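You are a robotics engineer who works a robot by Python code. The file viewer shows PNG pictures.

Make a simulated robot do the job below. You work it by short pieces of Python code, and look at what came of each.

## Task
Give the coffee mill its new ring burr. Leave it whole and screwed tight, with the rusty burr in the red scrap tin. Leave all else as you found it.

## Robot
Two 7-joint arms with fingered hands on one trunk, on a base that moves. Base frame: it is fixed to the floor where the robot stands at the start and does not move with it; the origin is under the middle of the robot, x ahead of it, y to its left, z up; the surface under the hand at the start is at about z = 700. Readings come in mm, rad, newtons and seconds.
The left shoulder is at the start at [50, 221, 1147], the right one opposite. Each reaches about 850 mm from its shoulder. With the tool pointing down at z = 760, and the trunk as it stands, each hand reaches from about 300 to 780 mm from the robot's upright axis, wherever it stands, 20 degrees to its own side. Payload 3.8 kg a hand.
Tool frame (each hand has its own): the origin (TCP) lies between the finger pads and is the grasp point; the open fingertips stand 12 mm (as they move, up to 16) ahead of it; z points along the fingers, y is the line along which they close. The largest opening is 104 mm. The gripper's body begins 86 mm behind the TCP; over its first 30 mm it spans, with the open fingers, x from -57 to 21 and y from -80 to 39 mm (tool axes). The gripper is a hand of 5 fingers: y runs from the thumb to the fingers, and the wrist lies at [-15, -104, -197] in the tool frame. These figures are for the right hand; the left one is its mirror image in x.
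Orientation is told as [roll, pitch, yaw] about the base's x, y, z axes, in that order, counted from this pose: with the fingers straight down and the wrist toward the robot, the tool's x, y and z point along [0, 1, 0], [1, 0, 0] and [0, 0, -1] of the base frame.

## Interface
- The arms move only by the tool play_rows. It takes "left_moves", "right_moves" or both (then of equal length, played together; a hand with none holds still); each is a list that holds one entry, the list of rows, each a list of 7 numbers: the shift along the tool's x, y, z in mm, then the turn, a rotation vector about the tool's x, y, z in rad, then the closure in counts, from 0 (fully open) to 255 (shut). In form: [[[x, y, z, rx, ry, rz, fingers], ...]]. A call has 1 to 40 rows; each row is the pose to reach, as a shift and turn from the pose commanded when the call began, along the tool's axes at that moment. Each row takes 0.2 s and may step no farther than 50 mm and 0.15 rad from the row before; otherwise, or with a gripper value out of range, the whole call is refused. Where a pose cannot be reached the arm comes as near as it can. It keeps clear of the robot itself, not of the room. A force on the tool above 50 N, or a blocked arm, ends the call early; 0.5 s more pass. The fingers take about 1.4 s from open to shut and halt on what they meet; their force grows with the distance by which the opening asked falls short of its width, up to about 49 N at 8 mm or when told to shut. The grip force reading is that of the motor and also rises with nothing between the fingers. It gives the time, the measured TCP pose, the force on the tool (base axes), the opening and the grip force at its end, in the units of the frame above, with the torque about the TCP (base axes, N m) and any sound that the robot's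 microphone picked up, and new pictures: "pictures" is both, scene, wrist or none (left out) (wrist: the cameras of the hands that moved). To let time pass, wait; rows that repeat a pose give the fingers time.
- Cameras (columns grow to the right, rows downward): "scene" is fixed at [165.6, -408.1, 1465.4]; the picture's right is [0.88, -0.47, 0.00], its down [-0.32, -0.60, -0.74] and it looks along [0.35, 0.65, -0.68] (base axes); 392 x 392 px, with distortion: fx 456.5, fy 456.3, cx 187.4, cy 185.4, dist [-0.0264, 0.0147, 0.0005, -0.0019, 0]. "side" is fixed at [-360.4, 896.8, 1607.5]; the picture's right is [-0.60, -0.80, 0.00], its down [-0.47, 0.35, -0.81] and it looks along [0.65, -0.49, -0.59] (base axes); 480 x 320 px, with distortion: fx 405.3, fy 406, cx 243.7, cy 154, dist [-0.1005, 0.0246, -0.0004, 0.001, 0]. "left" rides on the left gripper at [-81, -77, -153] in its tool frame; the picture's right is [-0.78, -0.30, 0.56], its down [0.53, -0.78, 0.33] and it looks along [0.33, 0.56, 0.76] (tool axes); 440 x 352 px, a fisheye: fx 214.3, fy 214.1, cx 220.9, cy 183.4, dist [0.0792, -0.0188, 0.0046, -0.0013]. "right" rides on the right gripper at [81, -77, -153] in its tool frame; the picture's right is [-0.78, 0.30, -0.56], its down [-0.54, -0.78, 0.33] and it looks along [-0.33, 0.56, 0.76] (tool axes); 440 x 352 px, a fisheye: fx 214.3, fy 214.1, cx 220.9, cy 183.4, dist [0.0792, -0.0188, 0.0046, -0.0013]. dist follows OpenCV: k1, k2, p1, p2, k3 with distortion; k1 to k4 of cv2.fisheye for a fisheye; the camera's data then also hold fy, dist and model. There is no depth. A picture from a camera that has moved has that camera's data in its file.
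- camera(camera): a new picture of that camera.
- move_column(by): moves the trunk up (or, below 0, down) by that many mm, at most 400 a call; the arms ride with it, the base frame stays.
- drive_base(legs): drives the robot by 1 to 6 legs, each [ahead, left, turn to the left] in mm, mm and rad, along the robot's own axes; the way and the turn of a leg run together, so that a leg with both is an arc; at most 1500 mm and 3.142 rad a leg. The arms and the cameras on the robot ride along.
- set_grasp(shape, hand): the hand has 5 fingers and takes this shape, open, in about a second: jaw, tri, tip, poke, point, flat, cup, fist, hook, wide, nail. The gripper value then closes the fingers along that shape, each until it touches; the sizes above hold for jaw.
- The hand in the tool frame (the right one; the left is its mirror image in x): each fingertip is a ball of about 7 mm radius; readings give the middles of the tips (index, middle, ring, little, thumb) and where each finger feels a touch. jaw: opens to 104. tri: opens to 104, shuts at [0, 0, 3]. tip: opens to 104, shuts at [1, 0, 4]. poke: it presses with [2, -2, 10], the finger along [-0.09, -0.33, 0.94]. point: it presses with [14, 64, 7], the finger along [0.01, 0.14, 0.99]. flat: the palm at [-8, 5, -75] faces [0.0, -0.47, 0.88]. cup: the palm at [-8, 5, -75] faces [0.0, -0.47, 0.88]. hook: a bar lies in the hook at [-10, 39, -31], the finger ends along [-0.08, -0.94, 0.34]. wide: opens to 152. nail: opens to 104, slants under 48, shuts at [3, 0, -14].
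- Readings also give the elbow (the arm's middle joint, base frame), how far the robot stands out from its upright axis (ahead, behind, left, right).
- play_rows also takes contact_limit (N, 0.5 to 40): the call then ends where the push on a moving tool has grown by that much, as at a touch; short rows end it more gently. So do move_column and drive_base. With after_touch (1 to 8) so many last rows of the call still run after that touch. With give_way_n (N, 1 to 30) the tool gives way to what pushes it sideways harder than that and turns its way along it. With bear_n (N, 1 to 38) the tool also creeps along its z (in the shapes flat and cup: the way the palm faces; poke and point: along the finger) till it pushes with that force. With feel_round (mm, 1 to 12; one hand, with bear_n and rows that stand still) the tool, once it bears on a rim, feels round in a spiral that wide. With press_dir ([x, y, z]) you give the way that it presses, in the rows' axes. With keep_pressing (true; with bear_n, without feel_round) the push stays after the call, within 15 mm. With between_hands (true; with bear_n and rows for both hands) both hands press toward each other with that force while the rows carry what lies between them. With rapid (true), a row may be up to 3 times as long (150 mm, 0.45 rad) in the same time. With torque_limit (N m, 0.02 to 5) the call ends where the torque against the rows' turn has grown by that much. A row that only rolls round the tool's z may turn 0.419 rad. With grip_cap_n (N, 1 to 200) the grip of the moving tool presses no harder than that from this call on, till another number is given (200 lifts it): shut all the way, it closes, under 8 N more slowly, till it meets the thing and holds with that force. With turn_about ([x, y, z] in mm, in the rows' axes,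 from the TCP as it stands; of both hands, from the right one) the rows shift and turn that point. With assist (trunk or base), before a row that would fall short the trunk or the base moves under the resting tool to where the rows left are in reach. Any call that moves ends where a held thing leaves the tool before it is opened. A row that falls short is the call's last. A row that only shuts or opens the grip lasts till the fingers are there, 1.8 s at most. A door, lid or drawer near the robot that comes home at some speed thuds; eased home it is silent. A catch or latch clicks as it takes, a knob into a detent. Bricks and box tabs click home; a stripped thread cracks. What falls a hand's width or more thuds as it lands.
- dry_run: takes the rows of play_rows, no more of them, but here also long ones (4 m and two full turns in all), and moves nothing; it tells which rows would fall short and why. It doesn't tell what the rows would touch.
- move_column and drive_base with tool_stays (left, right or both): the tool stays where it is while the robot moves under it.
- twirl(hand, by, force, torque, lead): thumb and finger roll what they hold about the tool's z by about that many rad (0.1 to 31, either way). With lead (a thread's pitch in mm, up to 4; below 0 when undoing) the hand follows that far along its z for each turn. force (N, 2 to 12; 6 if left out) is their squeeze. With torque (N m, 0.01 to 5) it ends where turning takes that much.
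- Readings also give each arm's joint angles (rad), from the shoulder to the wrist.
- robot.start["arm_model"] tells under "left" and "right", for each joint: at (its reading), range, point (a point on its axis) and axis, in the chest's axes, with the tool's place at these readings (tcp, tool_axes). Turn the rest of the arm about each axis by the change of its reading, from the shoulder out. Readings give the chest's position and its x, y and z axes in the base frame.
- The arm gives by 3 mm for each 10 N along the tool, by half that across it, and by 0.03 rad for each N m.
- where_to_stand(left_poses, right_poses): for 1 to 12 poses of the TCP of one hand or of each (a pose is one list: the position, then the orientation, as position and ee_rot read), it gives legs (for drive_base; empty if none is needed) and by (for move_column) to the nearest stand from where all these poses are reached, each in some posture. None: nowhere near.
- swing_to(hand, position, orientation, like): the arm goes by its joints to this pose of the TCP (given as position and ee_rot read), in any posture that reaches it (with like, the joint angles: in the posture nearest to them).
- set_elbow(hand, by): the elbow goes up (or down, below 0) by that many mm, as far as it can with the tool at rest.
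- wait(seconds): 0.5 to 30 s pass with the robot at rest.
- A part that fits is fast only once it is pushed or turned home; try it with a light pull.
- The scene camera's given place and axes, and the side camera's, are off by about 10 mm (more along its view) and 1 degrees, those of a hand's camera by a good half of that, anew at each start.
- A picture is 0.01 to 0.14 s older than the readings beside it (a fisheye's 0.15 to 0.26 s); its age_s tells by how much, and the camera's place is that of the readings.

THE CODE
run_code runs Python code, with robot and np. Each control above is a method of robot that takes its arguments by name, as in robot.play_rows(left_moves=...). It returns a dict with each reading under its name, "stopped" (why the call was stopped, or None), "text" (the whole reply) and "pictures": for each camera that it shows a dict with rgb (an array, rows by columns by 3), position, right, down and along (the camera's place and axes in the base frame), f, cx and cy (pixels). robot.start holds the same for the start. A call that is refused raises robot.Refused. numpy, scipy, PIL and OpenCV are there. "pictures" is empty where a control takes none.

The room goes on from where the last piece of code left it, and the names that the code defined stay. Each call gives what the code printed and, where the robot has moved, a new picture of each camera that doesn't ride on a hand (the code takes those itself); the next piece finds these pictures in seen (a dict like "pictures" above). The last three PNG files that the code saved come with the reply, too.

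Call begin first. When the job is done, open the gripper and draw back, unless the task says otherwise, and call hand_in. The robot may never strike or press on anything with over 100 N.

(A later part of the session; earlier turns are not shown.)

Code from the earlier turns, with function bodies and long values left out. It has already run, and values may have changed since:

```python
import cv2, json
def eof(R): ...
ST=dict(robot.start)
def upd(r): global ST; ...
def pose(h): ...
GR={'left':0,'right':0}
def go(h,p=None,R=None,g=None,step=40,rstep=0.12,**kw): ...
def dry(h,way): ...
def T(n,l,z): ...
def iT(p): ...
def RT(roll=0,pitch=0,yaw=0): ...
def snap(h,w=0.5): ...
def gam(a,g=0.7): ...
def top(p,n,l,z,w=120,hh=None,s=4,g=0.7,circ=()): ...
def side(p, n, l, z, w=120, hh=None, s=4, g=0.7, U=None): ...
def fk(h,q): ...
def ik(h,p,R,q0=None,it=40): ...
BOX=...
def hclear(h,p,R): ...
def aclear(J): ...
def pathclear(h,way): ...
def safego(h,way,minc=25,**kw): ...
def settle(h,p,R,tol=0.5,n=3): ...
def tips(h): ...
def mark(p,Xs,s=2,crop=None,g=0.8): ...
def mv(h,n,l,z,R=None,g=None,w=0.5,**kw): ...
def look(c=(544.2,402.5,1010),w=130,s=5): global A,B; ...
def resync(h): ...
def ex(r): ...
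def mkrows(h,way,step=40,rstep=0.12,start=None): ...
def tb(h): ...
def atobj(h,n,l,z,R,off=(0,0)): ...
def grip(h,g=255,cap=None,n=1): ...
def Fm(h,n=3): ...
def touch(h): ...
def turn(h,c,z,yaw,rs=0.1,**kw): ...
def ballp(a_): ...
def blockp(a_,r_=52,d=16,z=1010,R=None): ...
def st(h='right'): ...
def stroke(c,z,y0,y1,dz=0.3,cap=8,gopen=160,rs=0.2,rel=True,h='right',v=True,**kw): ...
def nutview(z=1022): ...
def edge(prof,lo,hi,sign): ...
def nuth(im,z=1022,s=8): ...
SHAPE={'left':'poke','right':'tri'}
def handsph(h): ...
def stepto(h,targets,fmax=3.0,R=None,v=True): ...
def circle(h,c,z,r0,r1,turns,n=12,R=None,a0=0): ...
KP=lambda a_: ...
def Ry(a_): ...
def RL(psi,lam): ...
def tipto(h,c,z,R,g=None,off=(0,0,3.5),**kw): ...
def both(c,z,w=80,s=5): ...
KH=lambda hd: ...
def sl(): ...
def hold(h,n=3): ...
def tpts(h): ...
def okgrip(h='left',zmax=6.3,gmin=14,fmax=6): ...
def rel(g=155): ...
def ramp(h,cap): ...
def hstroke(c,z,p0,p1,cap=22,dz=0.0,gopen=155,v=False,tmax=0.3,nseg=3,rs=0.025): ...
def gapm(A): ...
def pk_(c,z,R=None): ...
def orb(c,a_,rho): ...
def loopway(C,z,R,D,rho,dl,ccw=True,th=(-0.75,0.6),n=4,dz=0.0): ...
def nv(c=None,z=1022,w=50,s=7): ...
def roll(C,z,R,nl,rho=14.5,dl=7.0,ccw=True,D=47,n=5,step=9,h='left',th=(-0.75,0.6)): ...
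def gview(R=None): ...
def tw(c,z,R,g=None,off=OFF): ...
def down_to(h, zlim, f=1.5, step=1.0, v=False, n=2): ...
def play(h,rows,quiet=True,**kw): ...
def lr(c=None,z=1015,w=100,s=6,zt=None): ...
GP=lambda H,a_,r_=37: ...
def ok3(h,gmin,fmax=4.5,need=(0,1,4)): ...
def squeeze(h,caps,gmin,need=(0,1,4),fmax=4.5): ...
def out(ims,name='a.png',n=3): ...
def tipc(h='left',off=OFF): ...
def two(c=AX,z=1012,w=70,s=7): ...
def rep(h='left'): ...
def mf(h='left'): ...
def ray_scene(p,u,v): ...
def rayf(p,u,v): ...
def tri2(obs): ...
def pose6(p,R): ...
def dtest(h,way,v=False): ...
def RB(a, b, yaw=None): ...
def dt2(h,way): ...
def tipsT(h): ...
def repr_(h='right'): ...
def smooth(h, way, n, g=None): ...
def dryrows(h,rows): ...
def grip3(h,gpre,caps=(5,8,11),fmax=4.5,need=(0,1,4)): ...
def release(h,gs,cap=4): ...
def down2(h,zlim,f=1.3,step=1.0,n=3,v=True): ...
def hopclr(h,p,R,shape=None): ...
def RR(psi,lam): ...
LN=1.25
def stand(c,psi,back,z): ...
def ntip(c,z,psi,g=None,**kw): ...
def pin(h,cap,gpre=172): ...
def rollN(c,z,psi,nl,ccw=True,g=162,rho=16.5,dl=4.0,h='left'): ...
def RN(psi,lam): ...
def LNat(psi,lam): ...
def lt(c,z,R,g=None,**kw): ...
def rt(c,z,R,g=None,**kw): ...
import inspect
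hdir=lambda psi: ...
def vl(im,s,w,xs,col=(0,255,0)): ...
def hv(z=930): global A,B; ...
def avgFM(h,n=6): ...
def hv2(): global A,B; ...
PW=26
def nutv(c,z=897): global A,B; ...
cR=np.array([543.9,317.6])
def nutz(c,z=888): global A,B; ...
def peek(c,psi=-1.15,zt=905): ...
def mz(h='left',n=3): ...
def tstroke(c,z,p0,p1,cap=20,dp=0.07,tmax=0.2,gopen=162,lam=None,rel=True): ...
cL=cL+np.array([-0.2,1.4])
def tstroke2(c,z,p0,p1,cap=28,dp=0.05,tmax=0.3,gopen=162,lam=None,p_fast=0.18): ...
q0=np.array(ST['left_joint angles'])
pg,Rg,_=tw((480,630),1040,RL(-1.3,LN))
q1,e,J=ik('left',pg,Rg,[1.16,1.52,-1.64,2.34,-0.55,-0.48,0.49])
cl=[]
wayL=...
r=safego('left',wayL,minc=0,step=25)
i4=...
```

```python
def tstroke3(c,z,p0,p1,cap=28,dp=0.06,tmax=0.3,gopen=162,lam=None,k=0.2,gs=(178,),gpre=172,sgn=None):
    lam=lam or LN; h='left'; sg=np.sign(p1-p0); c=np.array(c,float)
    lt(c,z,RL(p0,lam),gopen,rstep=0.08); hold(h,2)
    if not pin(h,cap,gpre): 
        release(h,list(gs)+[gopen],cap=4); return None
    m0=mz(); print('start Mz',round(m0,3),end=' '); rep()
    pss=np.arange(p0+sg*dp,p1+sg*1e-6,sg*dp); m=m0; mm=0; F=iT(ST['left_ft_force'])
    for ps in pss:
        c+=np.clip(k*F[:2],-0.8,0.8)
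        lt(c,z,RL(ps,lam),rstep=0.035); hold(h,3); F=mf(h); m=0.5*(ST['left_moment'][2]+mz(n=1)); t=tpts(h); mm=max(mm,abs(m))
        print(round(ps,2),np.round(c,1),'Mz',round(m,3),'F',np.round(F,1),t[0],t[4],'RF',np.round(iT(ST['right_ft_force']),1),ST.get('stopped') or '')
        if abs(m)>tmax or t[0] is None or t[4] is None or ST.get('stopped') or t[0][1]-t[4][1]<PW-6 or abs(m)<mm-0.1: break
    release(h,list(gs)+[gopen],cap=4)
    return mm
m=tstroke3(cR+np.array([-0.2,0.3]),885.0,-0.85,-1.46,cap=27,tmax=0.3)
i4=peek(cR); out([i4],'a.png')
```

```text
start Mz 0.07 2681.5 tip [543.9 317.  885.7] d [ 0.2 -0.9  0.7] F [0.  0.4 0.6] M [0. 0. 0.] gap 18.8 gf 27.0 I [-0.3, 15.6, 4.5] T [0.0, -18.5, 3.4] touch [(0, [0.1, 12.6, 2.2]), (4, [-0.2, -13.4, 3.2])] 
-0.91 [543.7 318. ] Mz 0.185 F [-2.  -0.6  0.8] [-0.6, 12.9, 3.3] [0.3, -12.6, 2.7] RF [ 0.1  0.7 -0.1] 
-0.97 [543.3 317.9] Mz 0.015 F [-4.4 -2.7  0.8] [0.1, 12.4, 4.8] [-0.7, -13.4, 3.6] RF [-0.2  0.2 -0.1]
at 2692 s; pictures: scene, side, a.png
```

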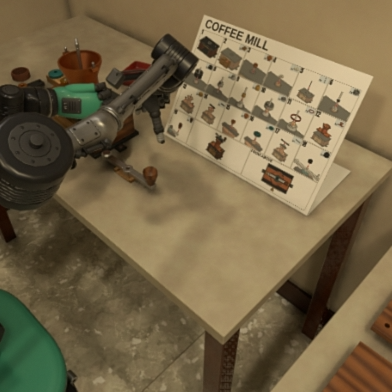

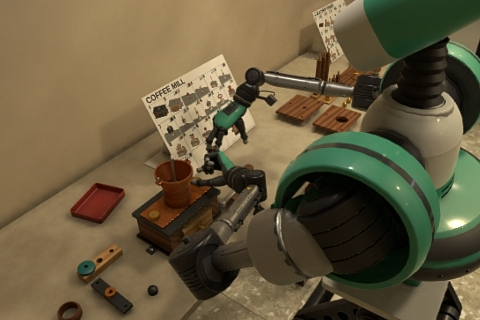

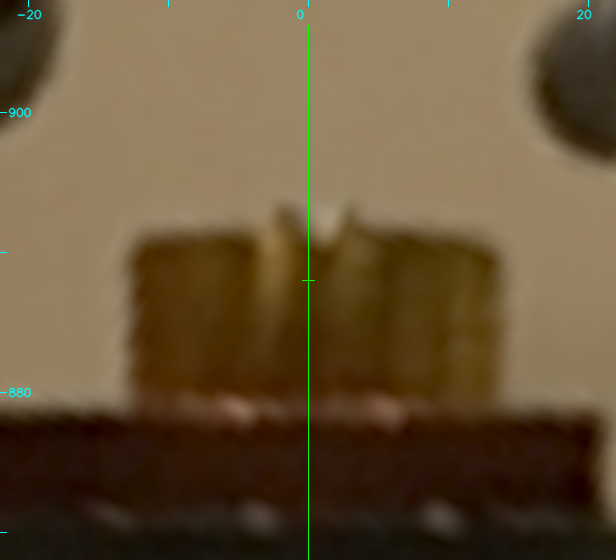

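```python
src=inspect.getsource(tstroke3).replace(" or abs(m)<mm-0.1"," or np.linalg.norm(F)>11")
exec(src)
m=tstroke3(cR+np.array([0.0,0.0]),885.0,-0.95,-1.5,cap=27,tmax=0.3,k=0.12)
i4=peek(cR); out([i4],'a.png')
```

```text
start Mz 0.117 2702.7 tip [544.  317.6 884.4] d [ 0.1 -0.  -0.6] F [-0.8  0.6  0.9] M [-0.  -0.   0.1] gap 18.5 gf 27.0 I [0.2, 17.0, 4.6] T [0.8, -18.3, 3.1] touch [(0, [-0.2, 14.6, 3.3]), (4, [-0.2, -12.3, 3.6])] 
-1.01 [543.8 317.7] Mz 0.06 F [-3.7 -0.4  0.9] [0.6, 13.4, 4.8] [0.1, -13.9, 4.3] RF [-0.   0.2 -0.2] 
-1.07 [543.4 317.6] Mz 0.065 F [-4.   0.4  0.8] [0.0, 13.0, 4.0] [0.1, -13.0, 3.7] RF [-0.3  0.8  0. ] 
-1.13 [542.9 317.7] Mz 0.11 F [-4.3  0.7  0.7] [-0.3, 13.3, 3.9] [0.0, -13.3, 3.6] RF [ 0.4 -0.2 -0.3] 
-1.19 [542.4 317.7] Mz 0.185 F [-4.6  0.3  1.4] [-1.2, 13.0, 4.1] [0.2, -12.8, 5.1] RF [-0.8 -0.3  0.5] 
-1.25 [541.8 317.8] Mz 0.205 F [-4.1 -0.1  0.8] [-0.3, 13.1, 3.6] [0.4, -13.0, 5.2] RF [-0.3  0.9 -0.4] 
-1.31 [541.3 317.8] Mz 0.06 F [-11.   -0.9   1.1] [0.5, 8.7, 4.0] [-0.5, -10.6, 4.9] RF [-0.1 -0.1 -0.1]
at 2721 s; pictures: scene, side, a.png
```

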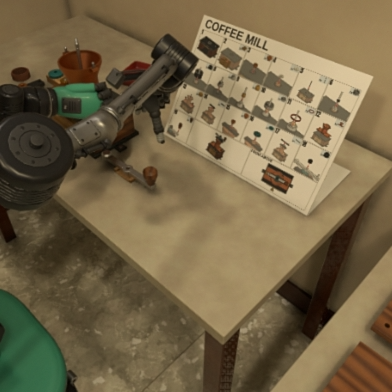

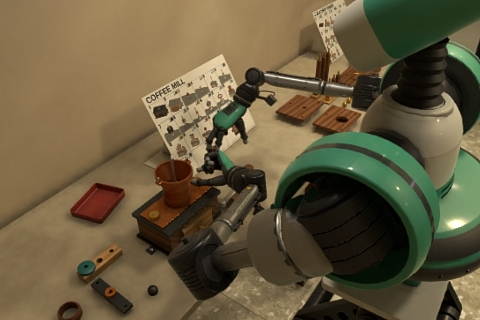

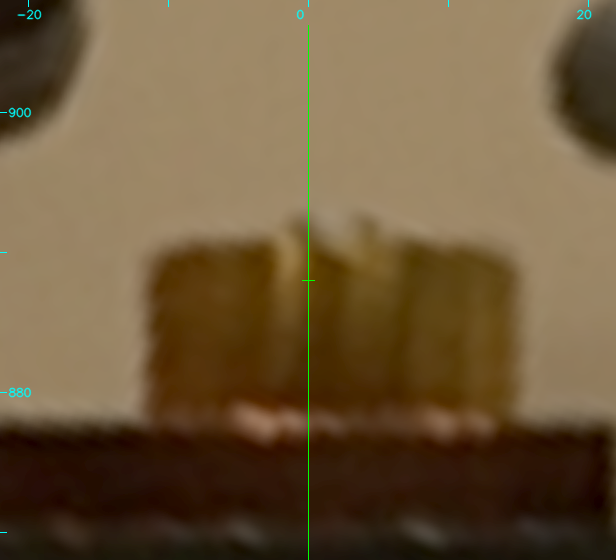

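```python
m=tstroke3(cR+np.array([0.5,0.1]),885.0,-0.87,-1.5,cap=27,tmax=0.3,k=-0.08)
i4=peek(cR); out([i4],'a.png')
```

```text
start Mz 0.03 2731.4 tip [544.4 317.6 885. ] d [-0.  -0.1  0. ] F [-0.   1.3  0.3] M [0. 0. 0.] gap 18.9 gf 11.5 I [0.2, 16.4, 4.2] T [-0.5, -19.0, 3.4] touch [(0, [0.0, 12.2, 3.9]), (4, [0.1, -14.3, 4.4])] 
-0.93 [544.4 317.6] Mz 0.105 F [ 0.7 -0.3  0.7] [-0.2, 13.1, 4.3] [0.5, -13.3, 3.8] RF [ 0.2  0.4 -0.4] 
-0.99 [544.3 317.6] Mz 0.0 F [3.5 3.5 0.4] [0.2, 12.8, 3.1] [0.4, -12.4, 1.8] RF [ 1.2  0.6 -0.7] 
-1.05 [544.1 317.3] Mz 0.085 F [4.5 3.  0.1] [-1.1, 13.2, 2.7] [-0.4, -12.4, 0.9] RF [0.  0.4 0.2] 
-1.11 [543.7 317.1] Mz 0.115 F [4.8 3.7 0.2] [-1.7, 13.0, 2.8] [0.0, -13.0, 2.0] RF [-0.5  0.1 -0.6] 
-1.17 [543.3 316.8] Mz 0.17 F [ 8.   3.1 -0.1] [-1.0, 12.8, 2.1] [-0.6, -12.0, 2.4] RF [-0.3 -0.2 -0.1] 
-1.23 [542.7 316.6] Mz 0.25 F [8.7 3.3 0. ] [-1.2, 13.8, 2.1] [-0.3, -11.6, 2.3] RF [-0.2 -0.7  0.7] 
-1.29 [542.  316.3] Mz 0.3 F [ 9.9  3.7 -0. ] [-0.4, 13.6, 2.3] [-0.7, -11.4, 1.5] RF [ 0.5 -0.7  0.3]
at 2751 s; pictures: scene, side, a.png
```

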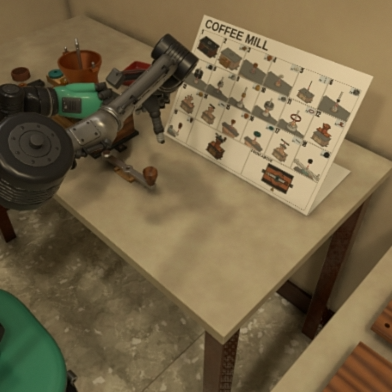

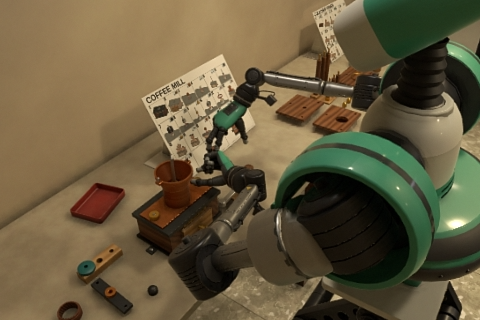

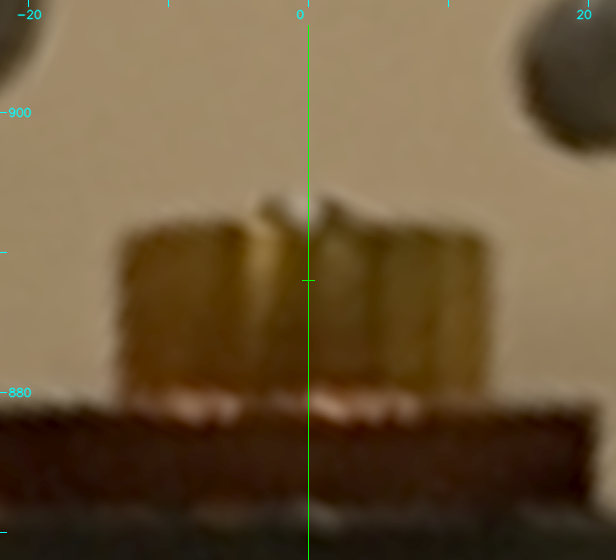

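```python
wayL=[tw((510,305),925,RL(-1.15,LN),162),tw((430,300),950,RL(-1.15,LN),162),(T(400,460,1000),RL(-0.9,0.4),162),(T(450,600,1000),RT(0,0,-0.8),162)]
r=safego('left',wayL,minc=-20,step=30)
upd(robot.set_grasp(shape='tri',hand='left')); resync('left'); GR['left']=0; SHAPE['left']='tri'
wayL=[(T(511,680,940),RT(0,0,-1.57),120),(T(511,680,850),RT(0,0,-1.57),120)]
r=safego('left',wayL,minc=15,step=30); hold('left',3); repr_('left'); print(ST['left_joint angles'])
A=snap('left',0); print(iT(A['position']))
out([top(A,512,681,797,170,170,5),gam(cv2.resize(A['rgb'],None,fx=2,fy=2),0.7)],'a.png')
```

```text
clear hand -9 hop arm 122 hop ikerr 0.0
clear hand 49 bridgep arm 199 bridgep ikerr 0.0
2761.9 tcp [509.9 683.3 849.9] d [-1.1  3.3 -0.1] mF [-0.1 -0.1  0.2] M [0.01, -0.03, -0.02] gap 55.5 gf 0.0 tips [[-9.0, 35.3, 4.3], [9.1, 35.7, 3.8], [-0.3, -35.9, 1.6]] 
     touch [] 
[0.801, 0.696, -0.73, 0.991, 1.602, -1.422, -1.59]
[ 425.5  762.6 1002.2]
at 2762 s; pictures: scene, side, a.png
```

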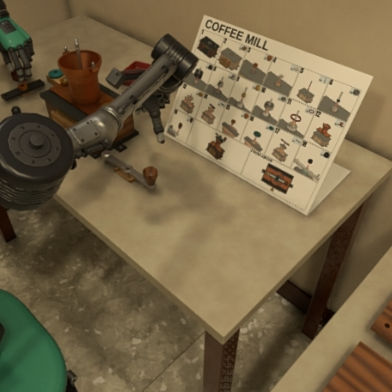

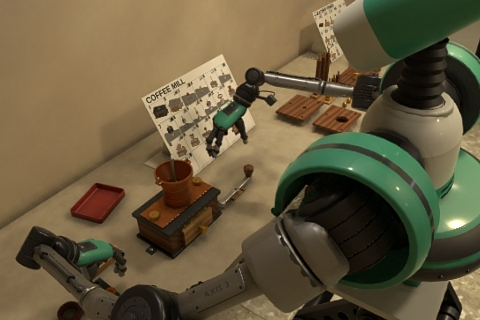

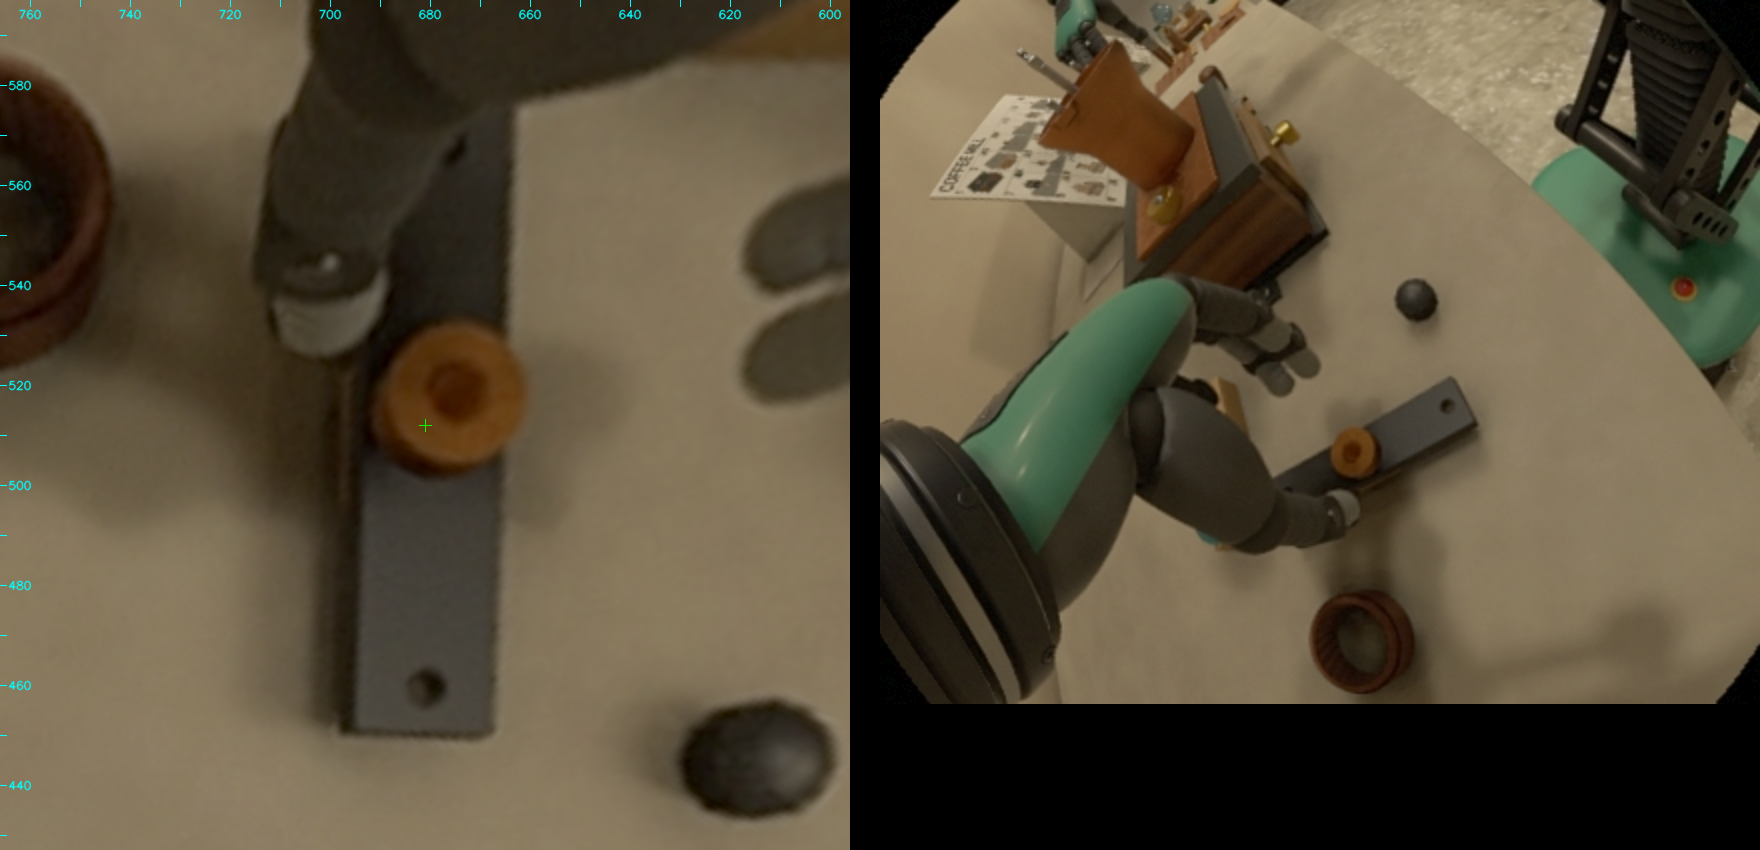

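```python
RBp=RT(0,0,-1.6); BPc=np.array([512.2,679.3])
go('left',T(*BPc,815),RBp,135,step=15); hold('left',3); repr_('left')
r=go('left',T(*BPc,794.7),RBp,135,step=6,contact_limit=2.5); hold('left',3); repr_('left')
A0=snap('left',0)
ok=False
if not r.get('stopped'): ok=grip3('left',165,(5,8,11))
A=snap('left',0); print(ok)
out([top(A0,512,681,797,150,150,5),top(A,512,681,797,150,150,5)],'a.png')
```

```text
2765.7 tcp [511.8 680.7 814.7] d [-0.4  1.4 -0.3] mF [ 0.  -0.1  0.3] M [0.01, 0.0, 0.01] gap 48.1 gf 0.0 tips [[-8.9, 30.5, 2.9], [9.2, 31.5, 4.0], [-0.5, -31.9, 3.7]] 
     touch [] 
2767.7 tcp [512.5 681.1 796.2] d [0.3 1.8 1.5] mF [-0.  0.  0.] M [0.04, 0.01, 0.04] gap 48.1 gf 0.1 tips [[-8.9, 30.5, 2.9], [9.2, 31.5, 4.0], [-0.5, -31.9, 3.7]] 
     touch [] 
2774.5 tcp [512.5 681.1 796. ] d [0.3 1.8 1.3] mF [-0.  -0.2 -0.3] M [-0.04, 0.01, 0.0] gap 23.8 gf 11.3 tips [[-9.0, 19.0, 3.6], [9.4, 18.9, 4.2], [-0.6, -19.3, 2.6]] 
     touch [(0, [-7.5, 13.6, 3.7]), (1, [9.2, 15.0, 3.4]), (4, [0.2, -13.6, 2.7])] 
True
at 2775 s; pictures: scene, side, a.png
```

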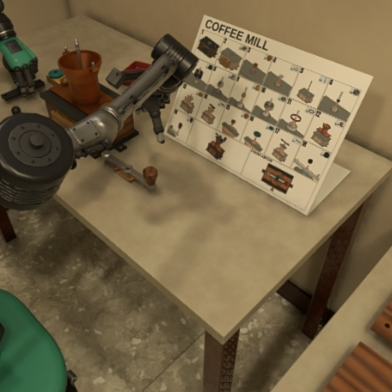

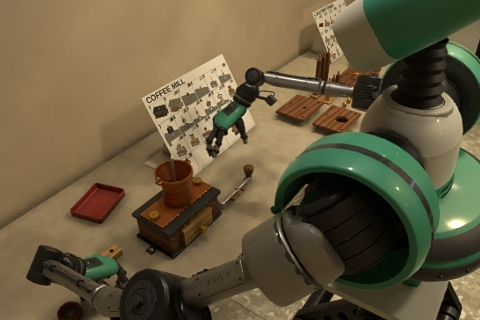

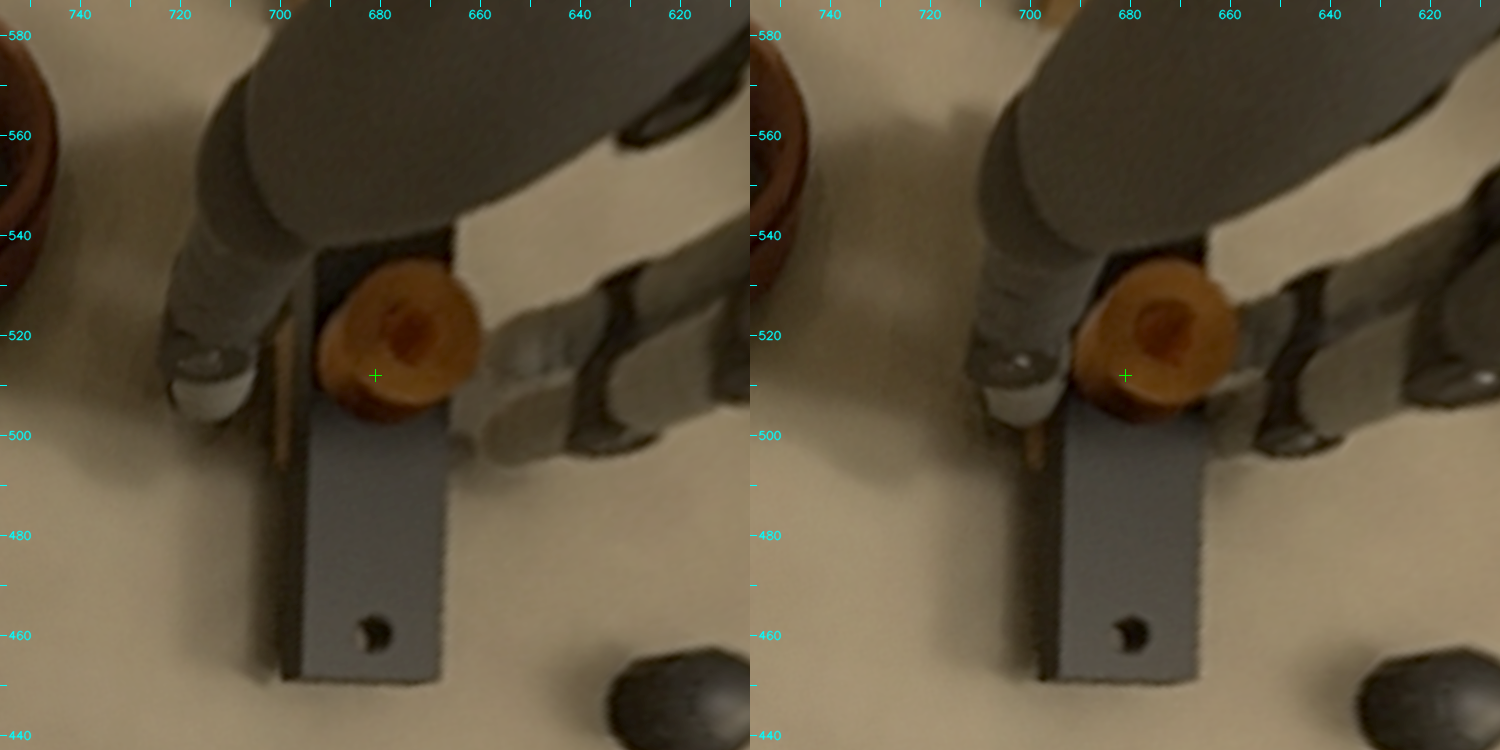

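```python
go('left',T(*BPc,803),RBp,step=3); hold('left',3); repr_('left')
go('left',T(*BPc,840),RBp,step=8); hold('left',3); repr_('left')
A1=snap('left',0)
BOX['sheet']=([665,-170,770],[800,255,850]); BOX['sheet2']=([690,-170,770],[800,255,920]); BOX['sheet3']=([714,-170,770],[800,255,1045])
ROB=(T(612,262,925),RT(0,0,1.3),0)
r=safego('right',[(T(590,220,930),RT(0,0,1.25),0),ROB],minc=10,step=25); hold('right',2)
B=snap('right',0); print(iT(B['position']))
a=A['raw']['rgb']; b=A1['raw']['rgb']
ov=np.dstack([cv2.cvtColor(a,cv2.COLOR_RGB2GRAY),cv2.cvtColor(b,cv2.COLOR_RGB2GRAY),cv2.cvtColor(b,cv2.COLOR_RGB2GRAY)])
out([gam(cv2.resize(ov[120:290,160:350],None,fx=4.5,fy=4.5,interpolation=cv2.INTER_CUBIC),0.7),side(B,543.5,402,1000,140,130,6)],'a.png')
```

```text
2778.2 tcp [513.4 681.4 803. ] d [1.2 2.1 0. ] mF [ 0.1  0.1 -1.1] M [0.04, 0.01, 0.0] gap 22.9 gf 11.0 tips [[-8.3, 18.3, 3.8], [9.4, 18.9, 4.2], [0.3, -20.3, 2.8]] 
     touch [(0, [-8.1, 14.4, 3.2]), (1, [10.1, 13.4, 4.4]), (4, [0.6, -14.5, 3.0])] 
2780.6 tcp [511.1 680.3 839.4] d [-1.1  1.  -0.6] mF [-0.4 -0.  -1.1] M [0.01, -0.01, 0.0] gap 23.5 gf 10.9 tips [[-7.4, 19.5, 3.4], [8.7, 17.8, 3.5], [-1.0, -18.4, 2.7]] 
     touch [(0, [-8.8, 13.9, 4.8]), (1, [9.5, 13.0, 4.2]), (4, [-0.8, -13.5, 3.3])] 
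clear hand 21 hop arm 86 sheet3 ikerr 0.0
[ 508.1  212.6 1074.1]
at 2783 s; pictures: scene, side, a.png
```

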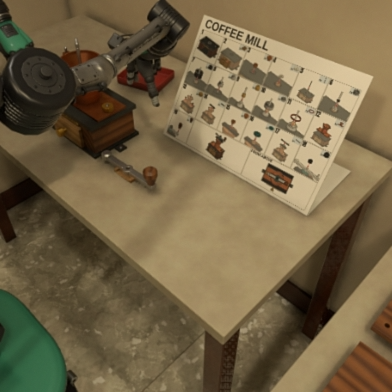

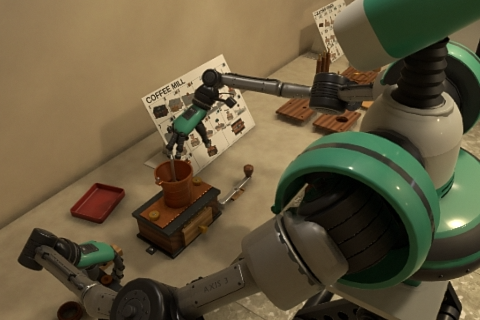

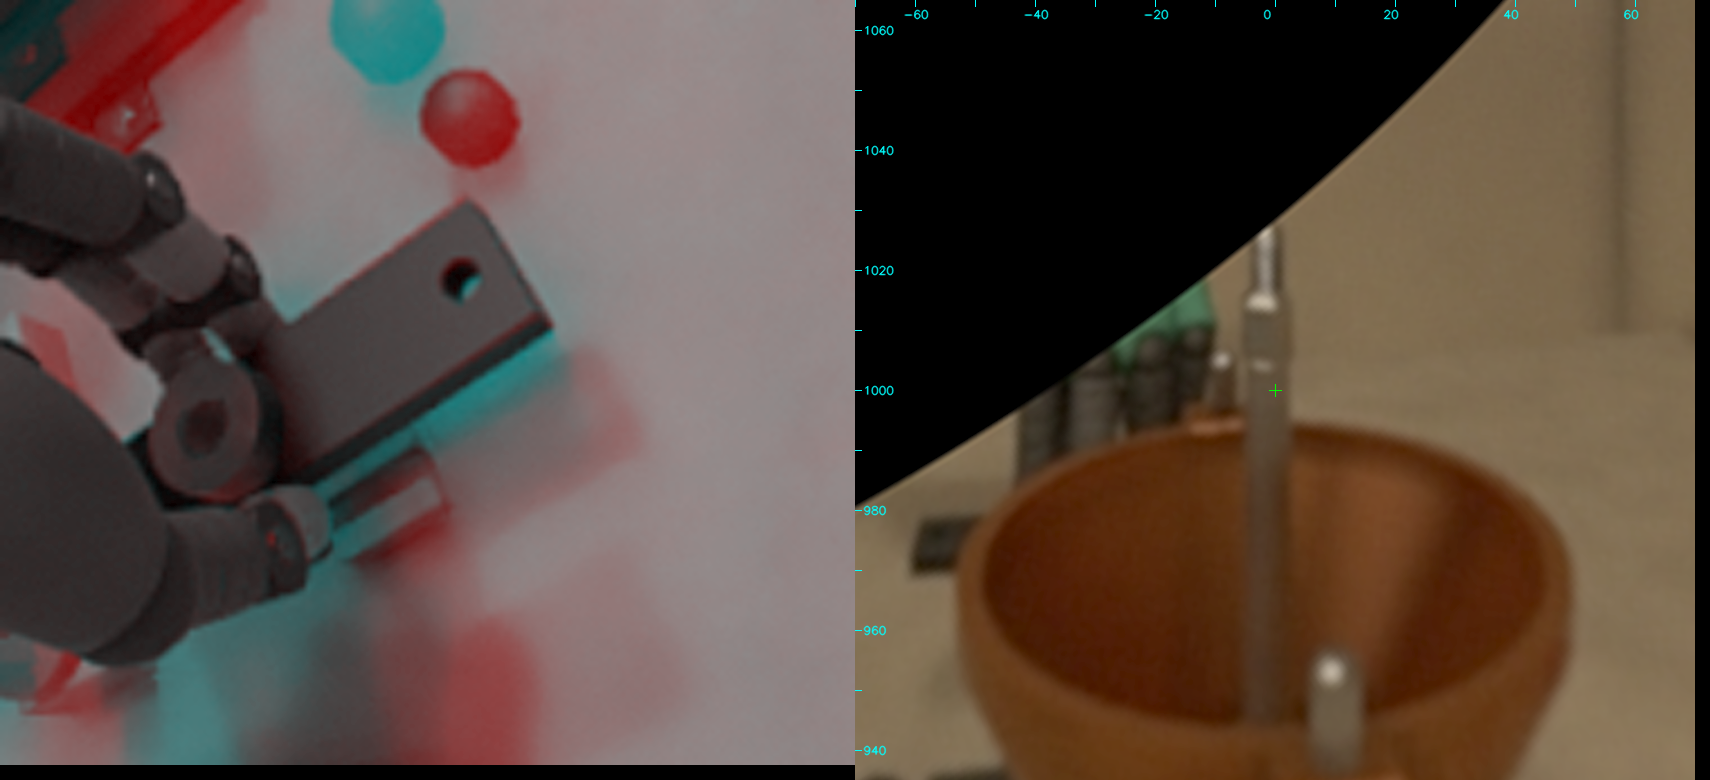

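```python
for yw,pt in ((1.35,-0.85),(1.35,-0.6),(1.2,-0.6)):
    R=RT(-0.1,pt,yw); off=iT(R@np.array([81,-77,-153.])); cam_=np.array([525,200,1040]) if yw>1.3 else np.array([500,200,1040])
    p=cam_-off; print(yw,pt,p.round())
    way=[(T(620,262,960),RT(-0.05,pt/2,yw),0),(T(*p),R,0)]; pathclear('right',way); dry('right',way)
```

```text
1.35 -0.85 [ 653.  334. 1003.]
clear hand 25 hop arm 59 sheet3 ikerr 0.001
every row is in reach
right fingertips at the last pose, as now bent (base frame): [[508.0, 557.0, 1044.0], [524.0, 559.0, 1046.0], [543.0, 470.0, 1037.0], [553.0, 465.0, 1041.0], [522.0, 480.0, 958.0]]
1.35 -0.6 [650. 320. 965.]
clear hand 25 hop arm 60 sheet3 ikerr 0.001
every row is in reach
right fingertips at the last pose, as now bent (base frame): [[508.0, 552.0, 994.0], [524.0, 554.0, 996.0], [543.0, 466.0, 1009.0], [554.0, 462.0, 1015.0], [524.0, 456.0, 930.0]]
1.2 -0.6 [642. 300. 965.]
clear hand 27 hop arm 91 sheet3 ikerr 0.0
every row is in reach
right fingertips at the last pose, as now bent (base frame): [[514.0, 531.0, 994.0], [530.0, 531.0, 996.0], [535.0, 441.0, 1009.0], [545.0, 436.0, 1015.0], [515.0, 434.0, 930.0]]
at 2786 s; pictures: scene, side
```

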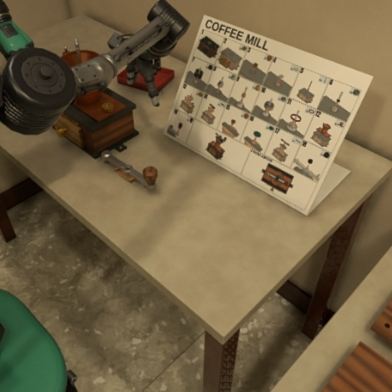

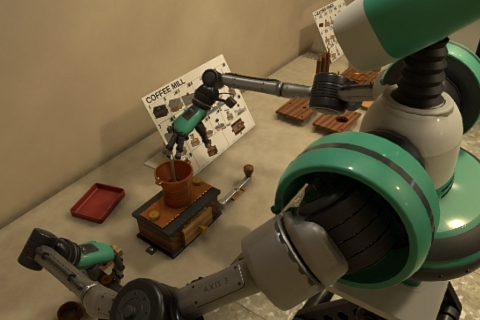

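```python
ROB=(T(650,320,948),RT(-0.1,-0.6,1.35),0)
r=safego('right',[(T(620,262,950),RT(-0.05,-0.3,1.35),0),ROB],minc=10,step=25); hold('right',2)
BMc=np.array([542.7,400.0])
way=[(T(511,680,960),RT(0,0,-1.5)),(T(515,640,1060),RT(0,0,-0.9)),(T(535,500,1075),RT(0,0,-0.15)),(T(*BMc,1075),RT(0,0,0))]
pathclear('left',[w+(None,) for w in way])
rows=smooth('left',way,36); d=dryrows('left',rows); print(d)
if 'every row' in d:
    r=play('left',rows); hold('left',3); repr_('left')
    A=snap('left',0); B=snap('right',0); print(iT(A['position']),iT(B['position']))
    out([side(A,543.5,402,1040,110,110,7),side(B,543.5,402,1030,110,110,7)],'a.png')
```

```text
clear hand 25 hop arm 58 sheet3 ikerr 0.002
clear hand 52 crank arm 206 crank ikerr 0.0
every row is in reach
2798.6 tcp [ 540.   401.6 1075.3] d [-2.7  1.6  0.3] mF [-0.4  0.1 -0.9] M [0.0, 0.02, 0.0] gap 22.5 gf 10.8 tips [[-8.1, 18.1, 3.9], [9.3, 18.0, 3.5], [0.7, -19.4, 2.7]] 
     touch [(0, [-8.2, 13.8, 4.1]), (1, [9.0, 13.9, 4.6]), (4, [-0.3, -13.9, 3.2])] 
[ 459.8  316.6 1224.8] [ 521.2  207.8 1023.2]
at 2799 s; pictures: scene, side, a.png
```

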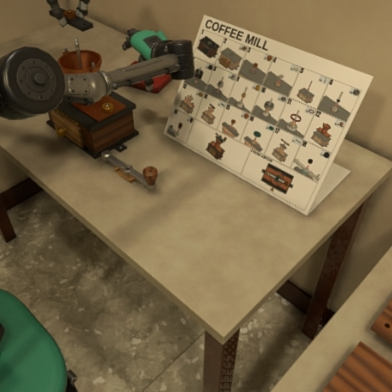

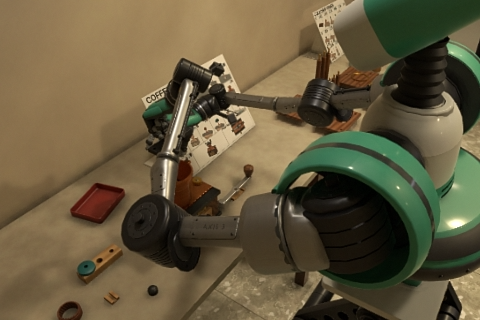

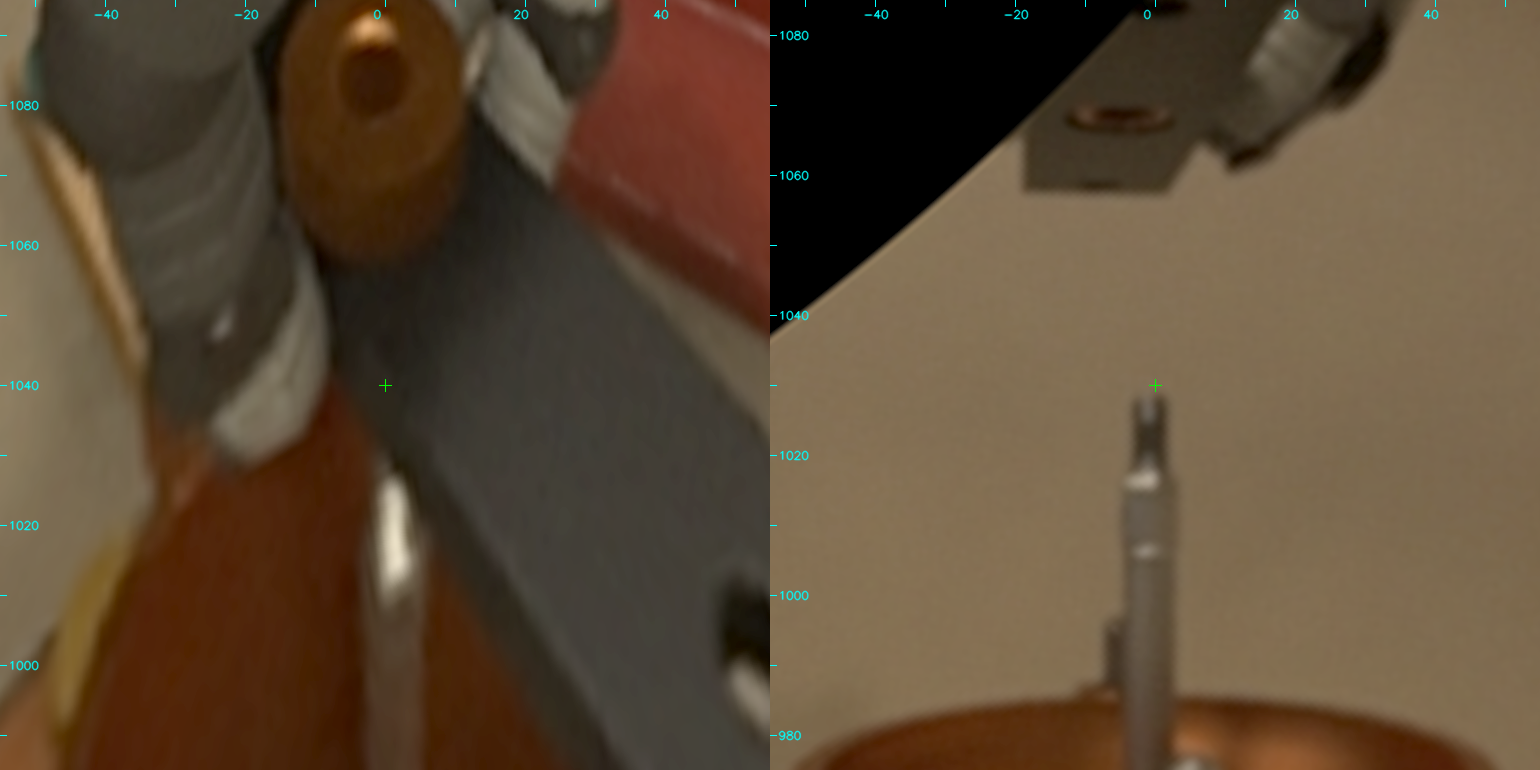

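```python
BMc=BMc+np.array([2.8,0.3]); BYW=0.0
go('left',T(*BMc,1039),RT(0,0,BYW),step=8,contact_limit=2); hold('left',3); repr_('left')
def bv(z=1030,w=70):
    global A,B
    A=snap('left',0); B=snap('right',0); zt=pose('left')[0][2]
    out([vl(side(A,543.5,402,z,w,70,9),9,w,(0,)),vl(side(B,543.5,402,z-10,w,70,9),9,w,(0,)),top(A,543.5,375,zt+2,70,70,9)],'a.png')
bv()
```

```text
2803.4 tcp [ 543.4  401.3 1038.5] d [-2.1  1.  -0.5] mF [ 0.3 -0.1 -1. ] M [0.0, -0.01, -0.01] gap 22.5 gf 11.4 tips [[-8.1, 18.1, 3.9], [9.3, 18.0, 3.5], [0.7, -19.4, 2.7]] 
     touch [(0, [-9.0, 14.1, 4.0]), (1, [9.3, 13.3, 3.7]), (4, [0.5, -14.2, 3.2])]
at 2804 s; pictures: scene, side, a.png
```

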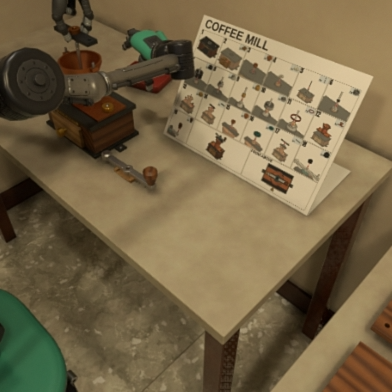

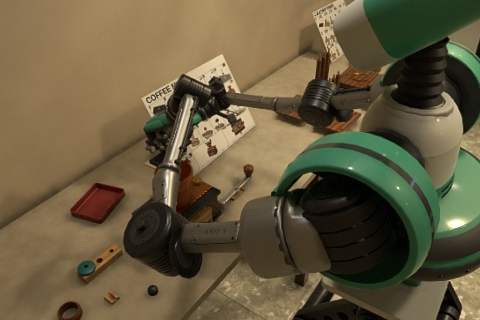

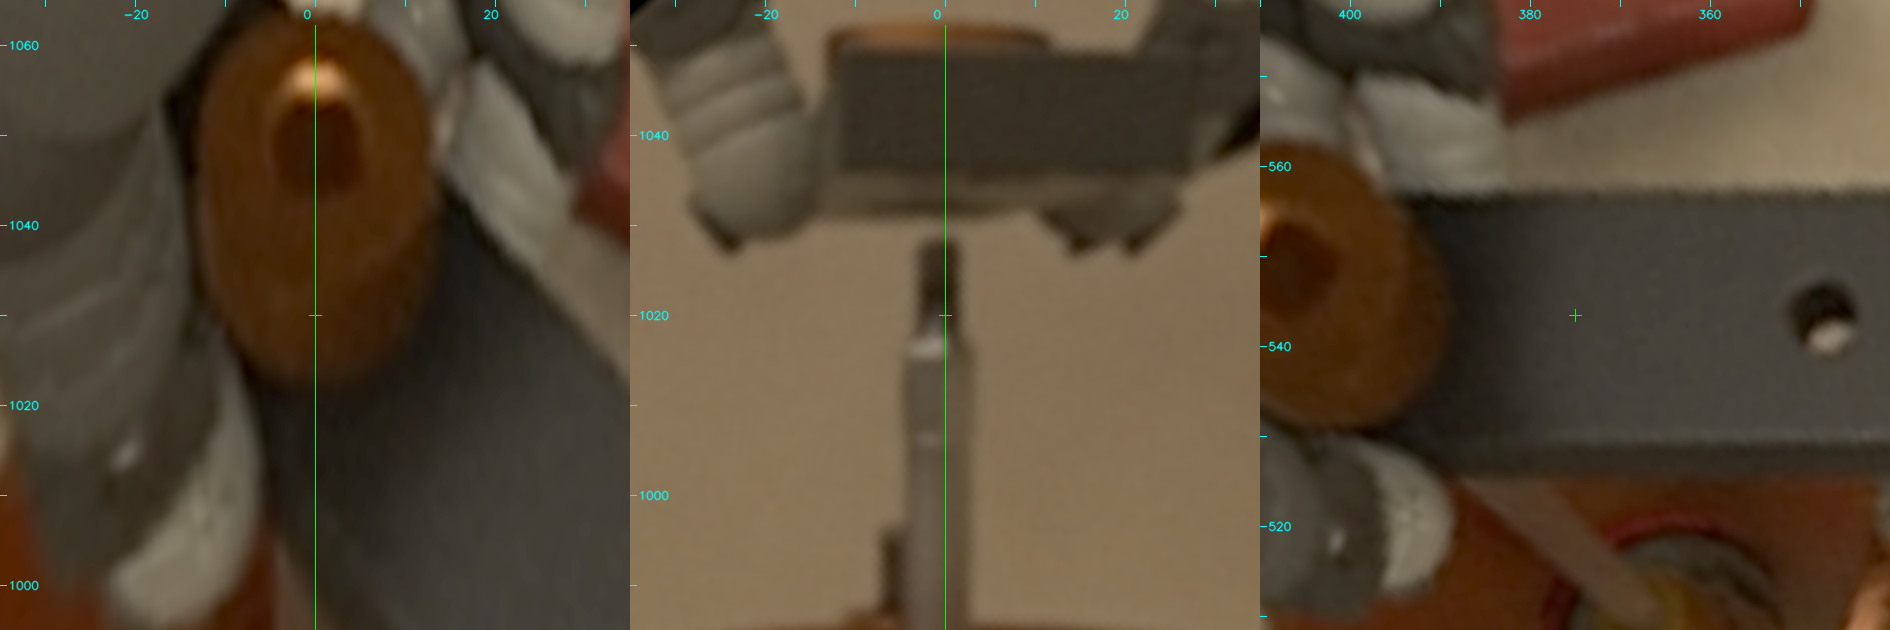

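```python
BMc=BMc+np.array([0,-0.4]); go('left',T(*BMc,1038),RT(0,0,BYW))
t=down2('left',1000,f=0.8,step=2,n=2); repr_('left')
bv(1000)
```

```text
no touch 1000.0 F0 -0.86 [(1008.0, -1.0), (1005.5, -0.54), (1003.0, -1.0), (1000.7, -0.84), (999.5, -1.12)]
2822.0 tcp [543.8 401.8 999.5] d [-1.7  1.9 -0.5] mF [ 0.3 -0.  -1.1] M [0.0, -0.01, 0.0] gap 23.0 gf 11.0 tips [[-8.6, 18.0, 4.3], [9.3, 17.5, 2.5], [1.0, -20.1, 3.0]] 
     touch [(0, [-8.4, 13.2, 4.2]), (1, [8.7, 12.2, 2.9]), (4, [1.0, -15.7, 2.0])]
at 2822 s; pictures: scene, side, a.png
```

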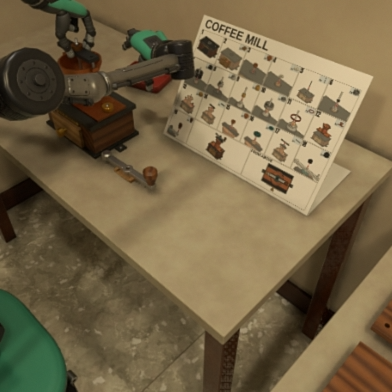

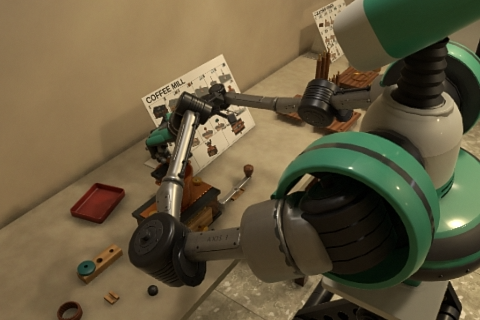

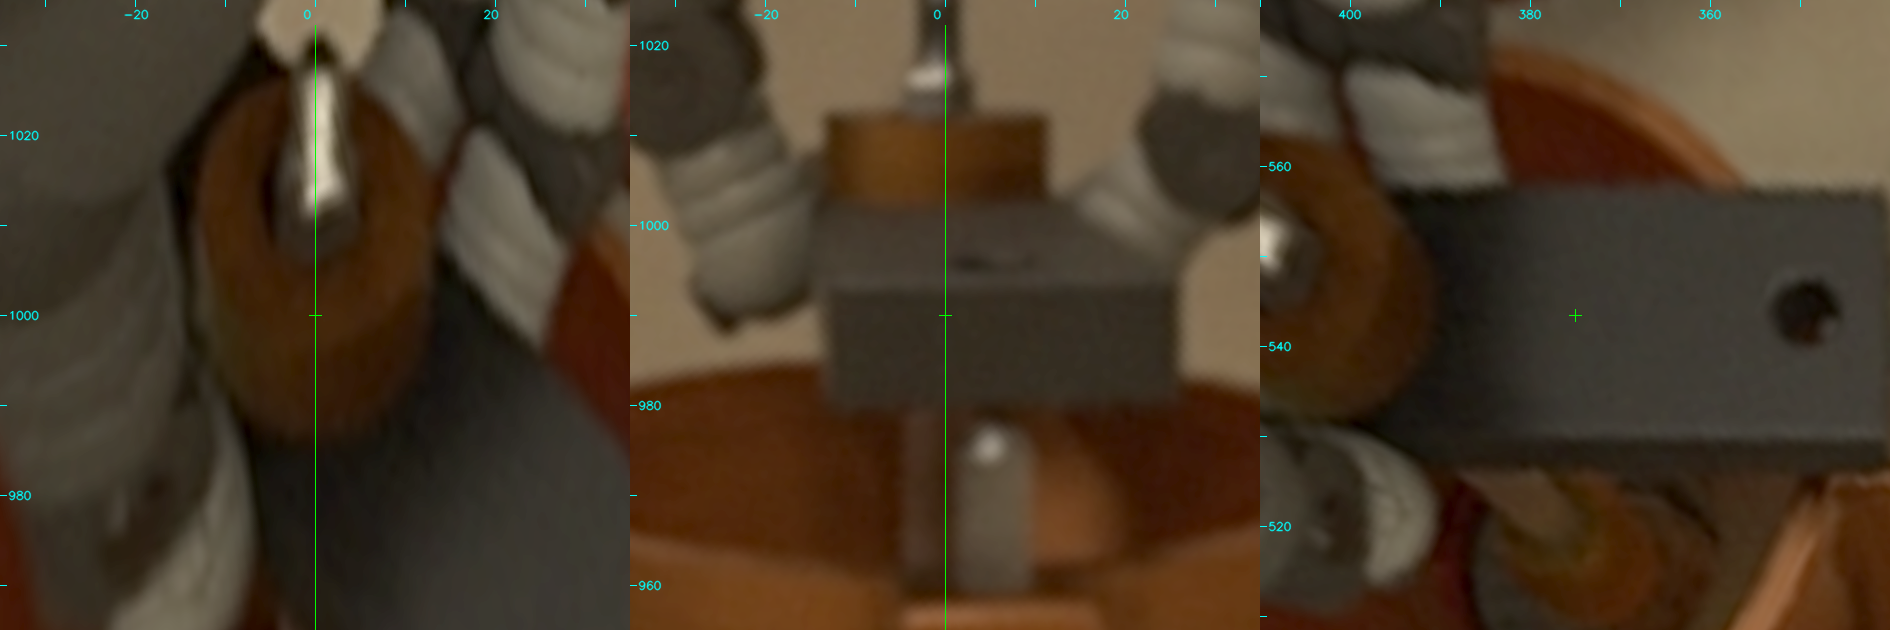

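```python
t=down2('left',978,f=1.0,step=1.3,n=2); repr_('left')
bv(990)
```

```text
touch: cmd z 980.5 F [-0.1  0.1  2.5] F0 -0.92 [(985.0, -1.03), (984.1, -0.72), (983.4, -0.48), (981.5, 0.01), (981.1, 2.46)]
2837.3 tcp [543.5 400.4 981.1] d [-2.   0.5  0.6] mF [-0.1  0.1  2.5] M [0.05, 0.01, -0.01] gap 24.4 gf 10.4 tips [[-8.6, 18.0, 4.3], [9.3, 17.5, 2.5], [0.0, -20.7, 3.1]] 
     touch [(0, [-7.3, 14.1, 3.3]), (1, [8.3, 12.4, 3.1]), (4, [0.3, -15.3, 3.0])]
at 2838 s; pictures: scene, side, a.png
```

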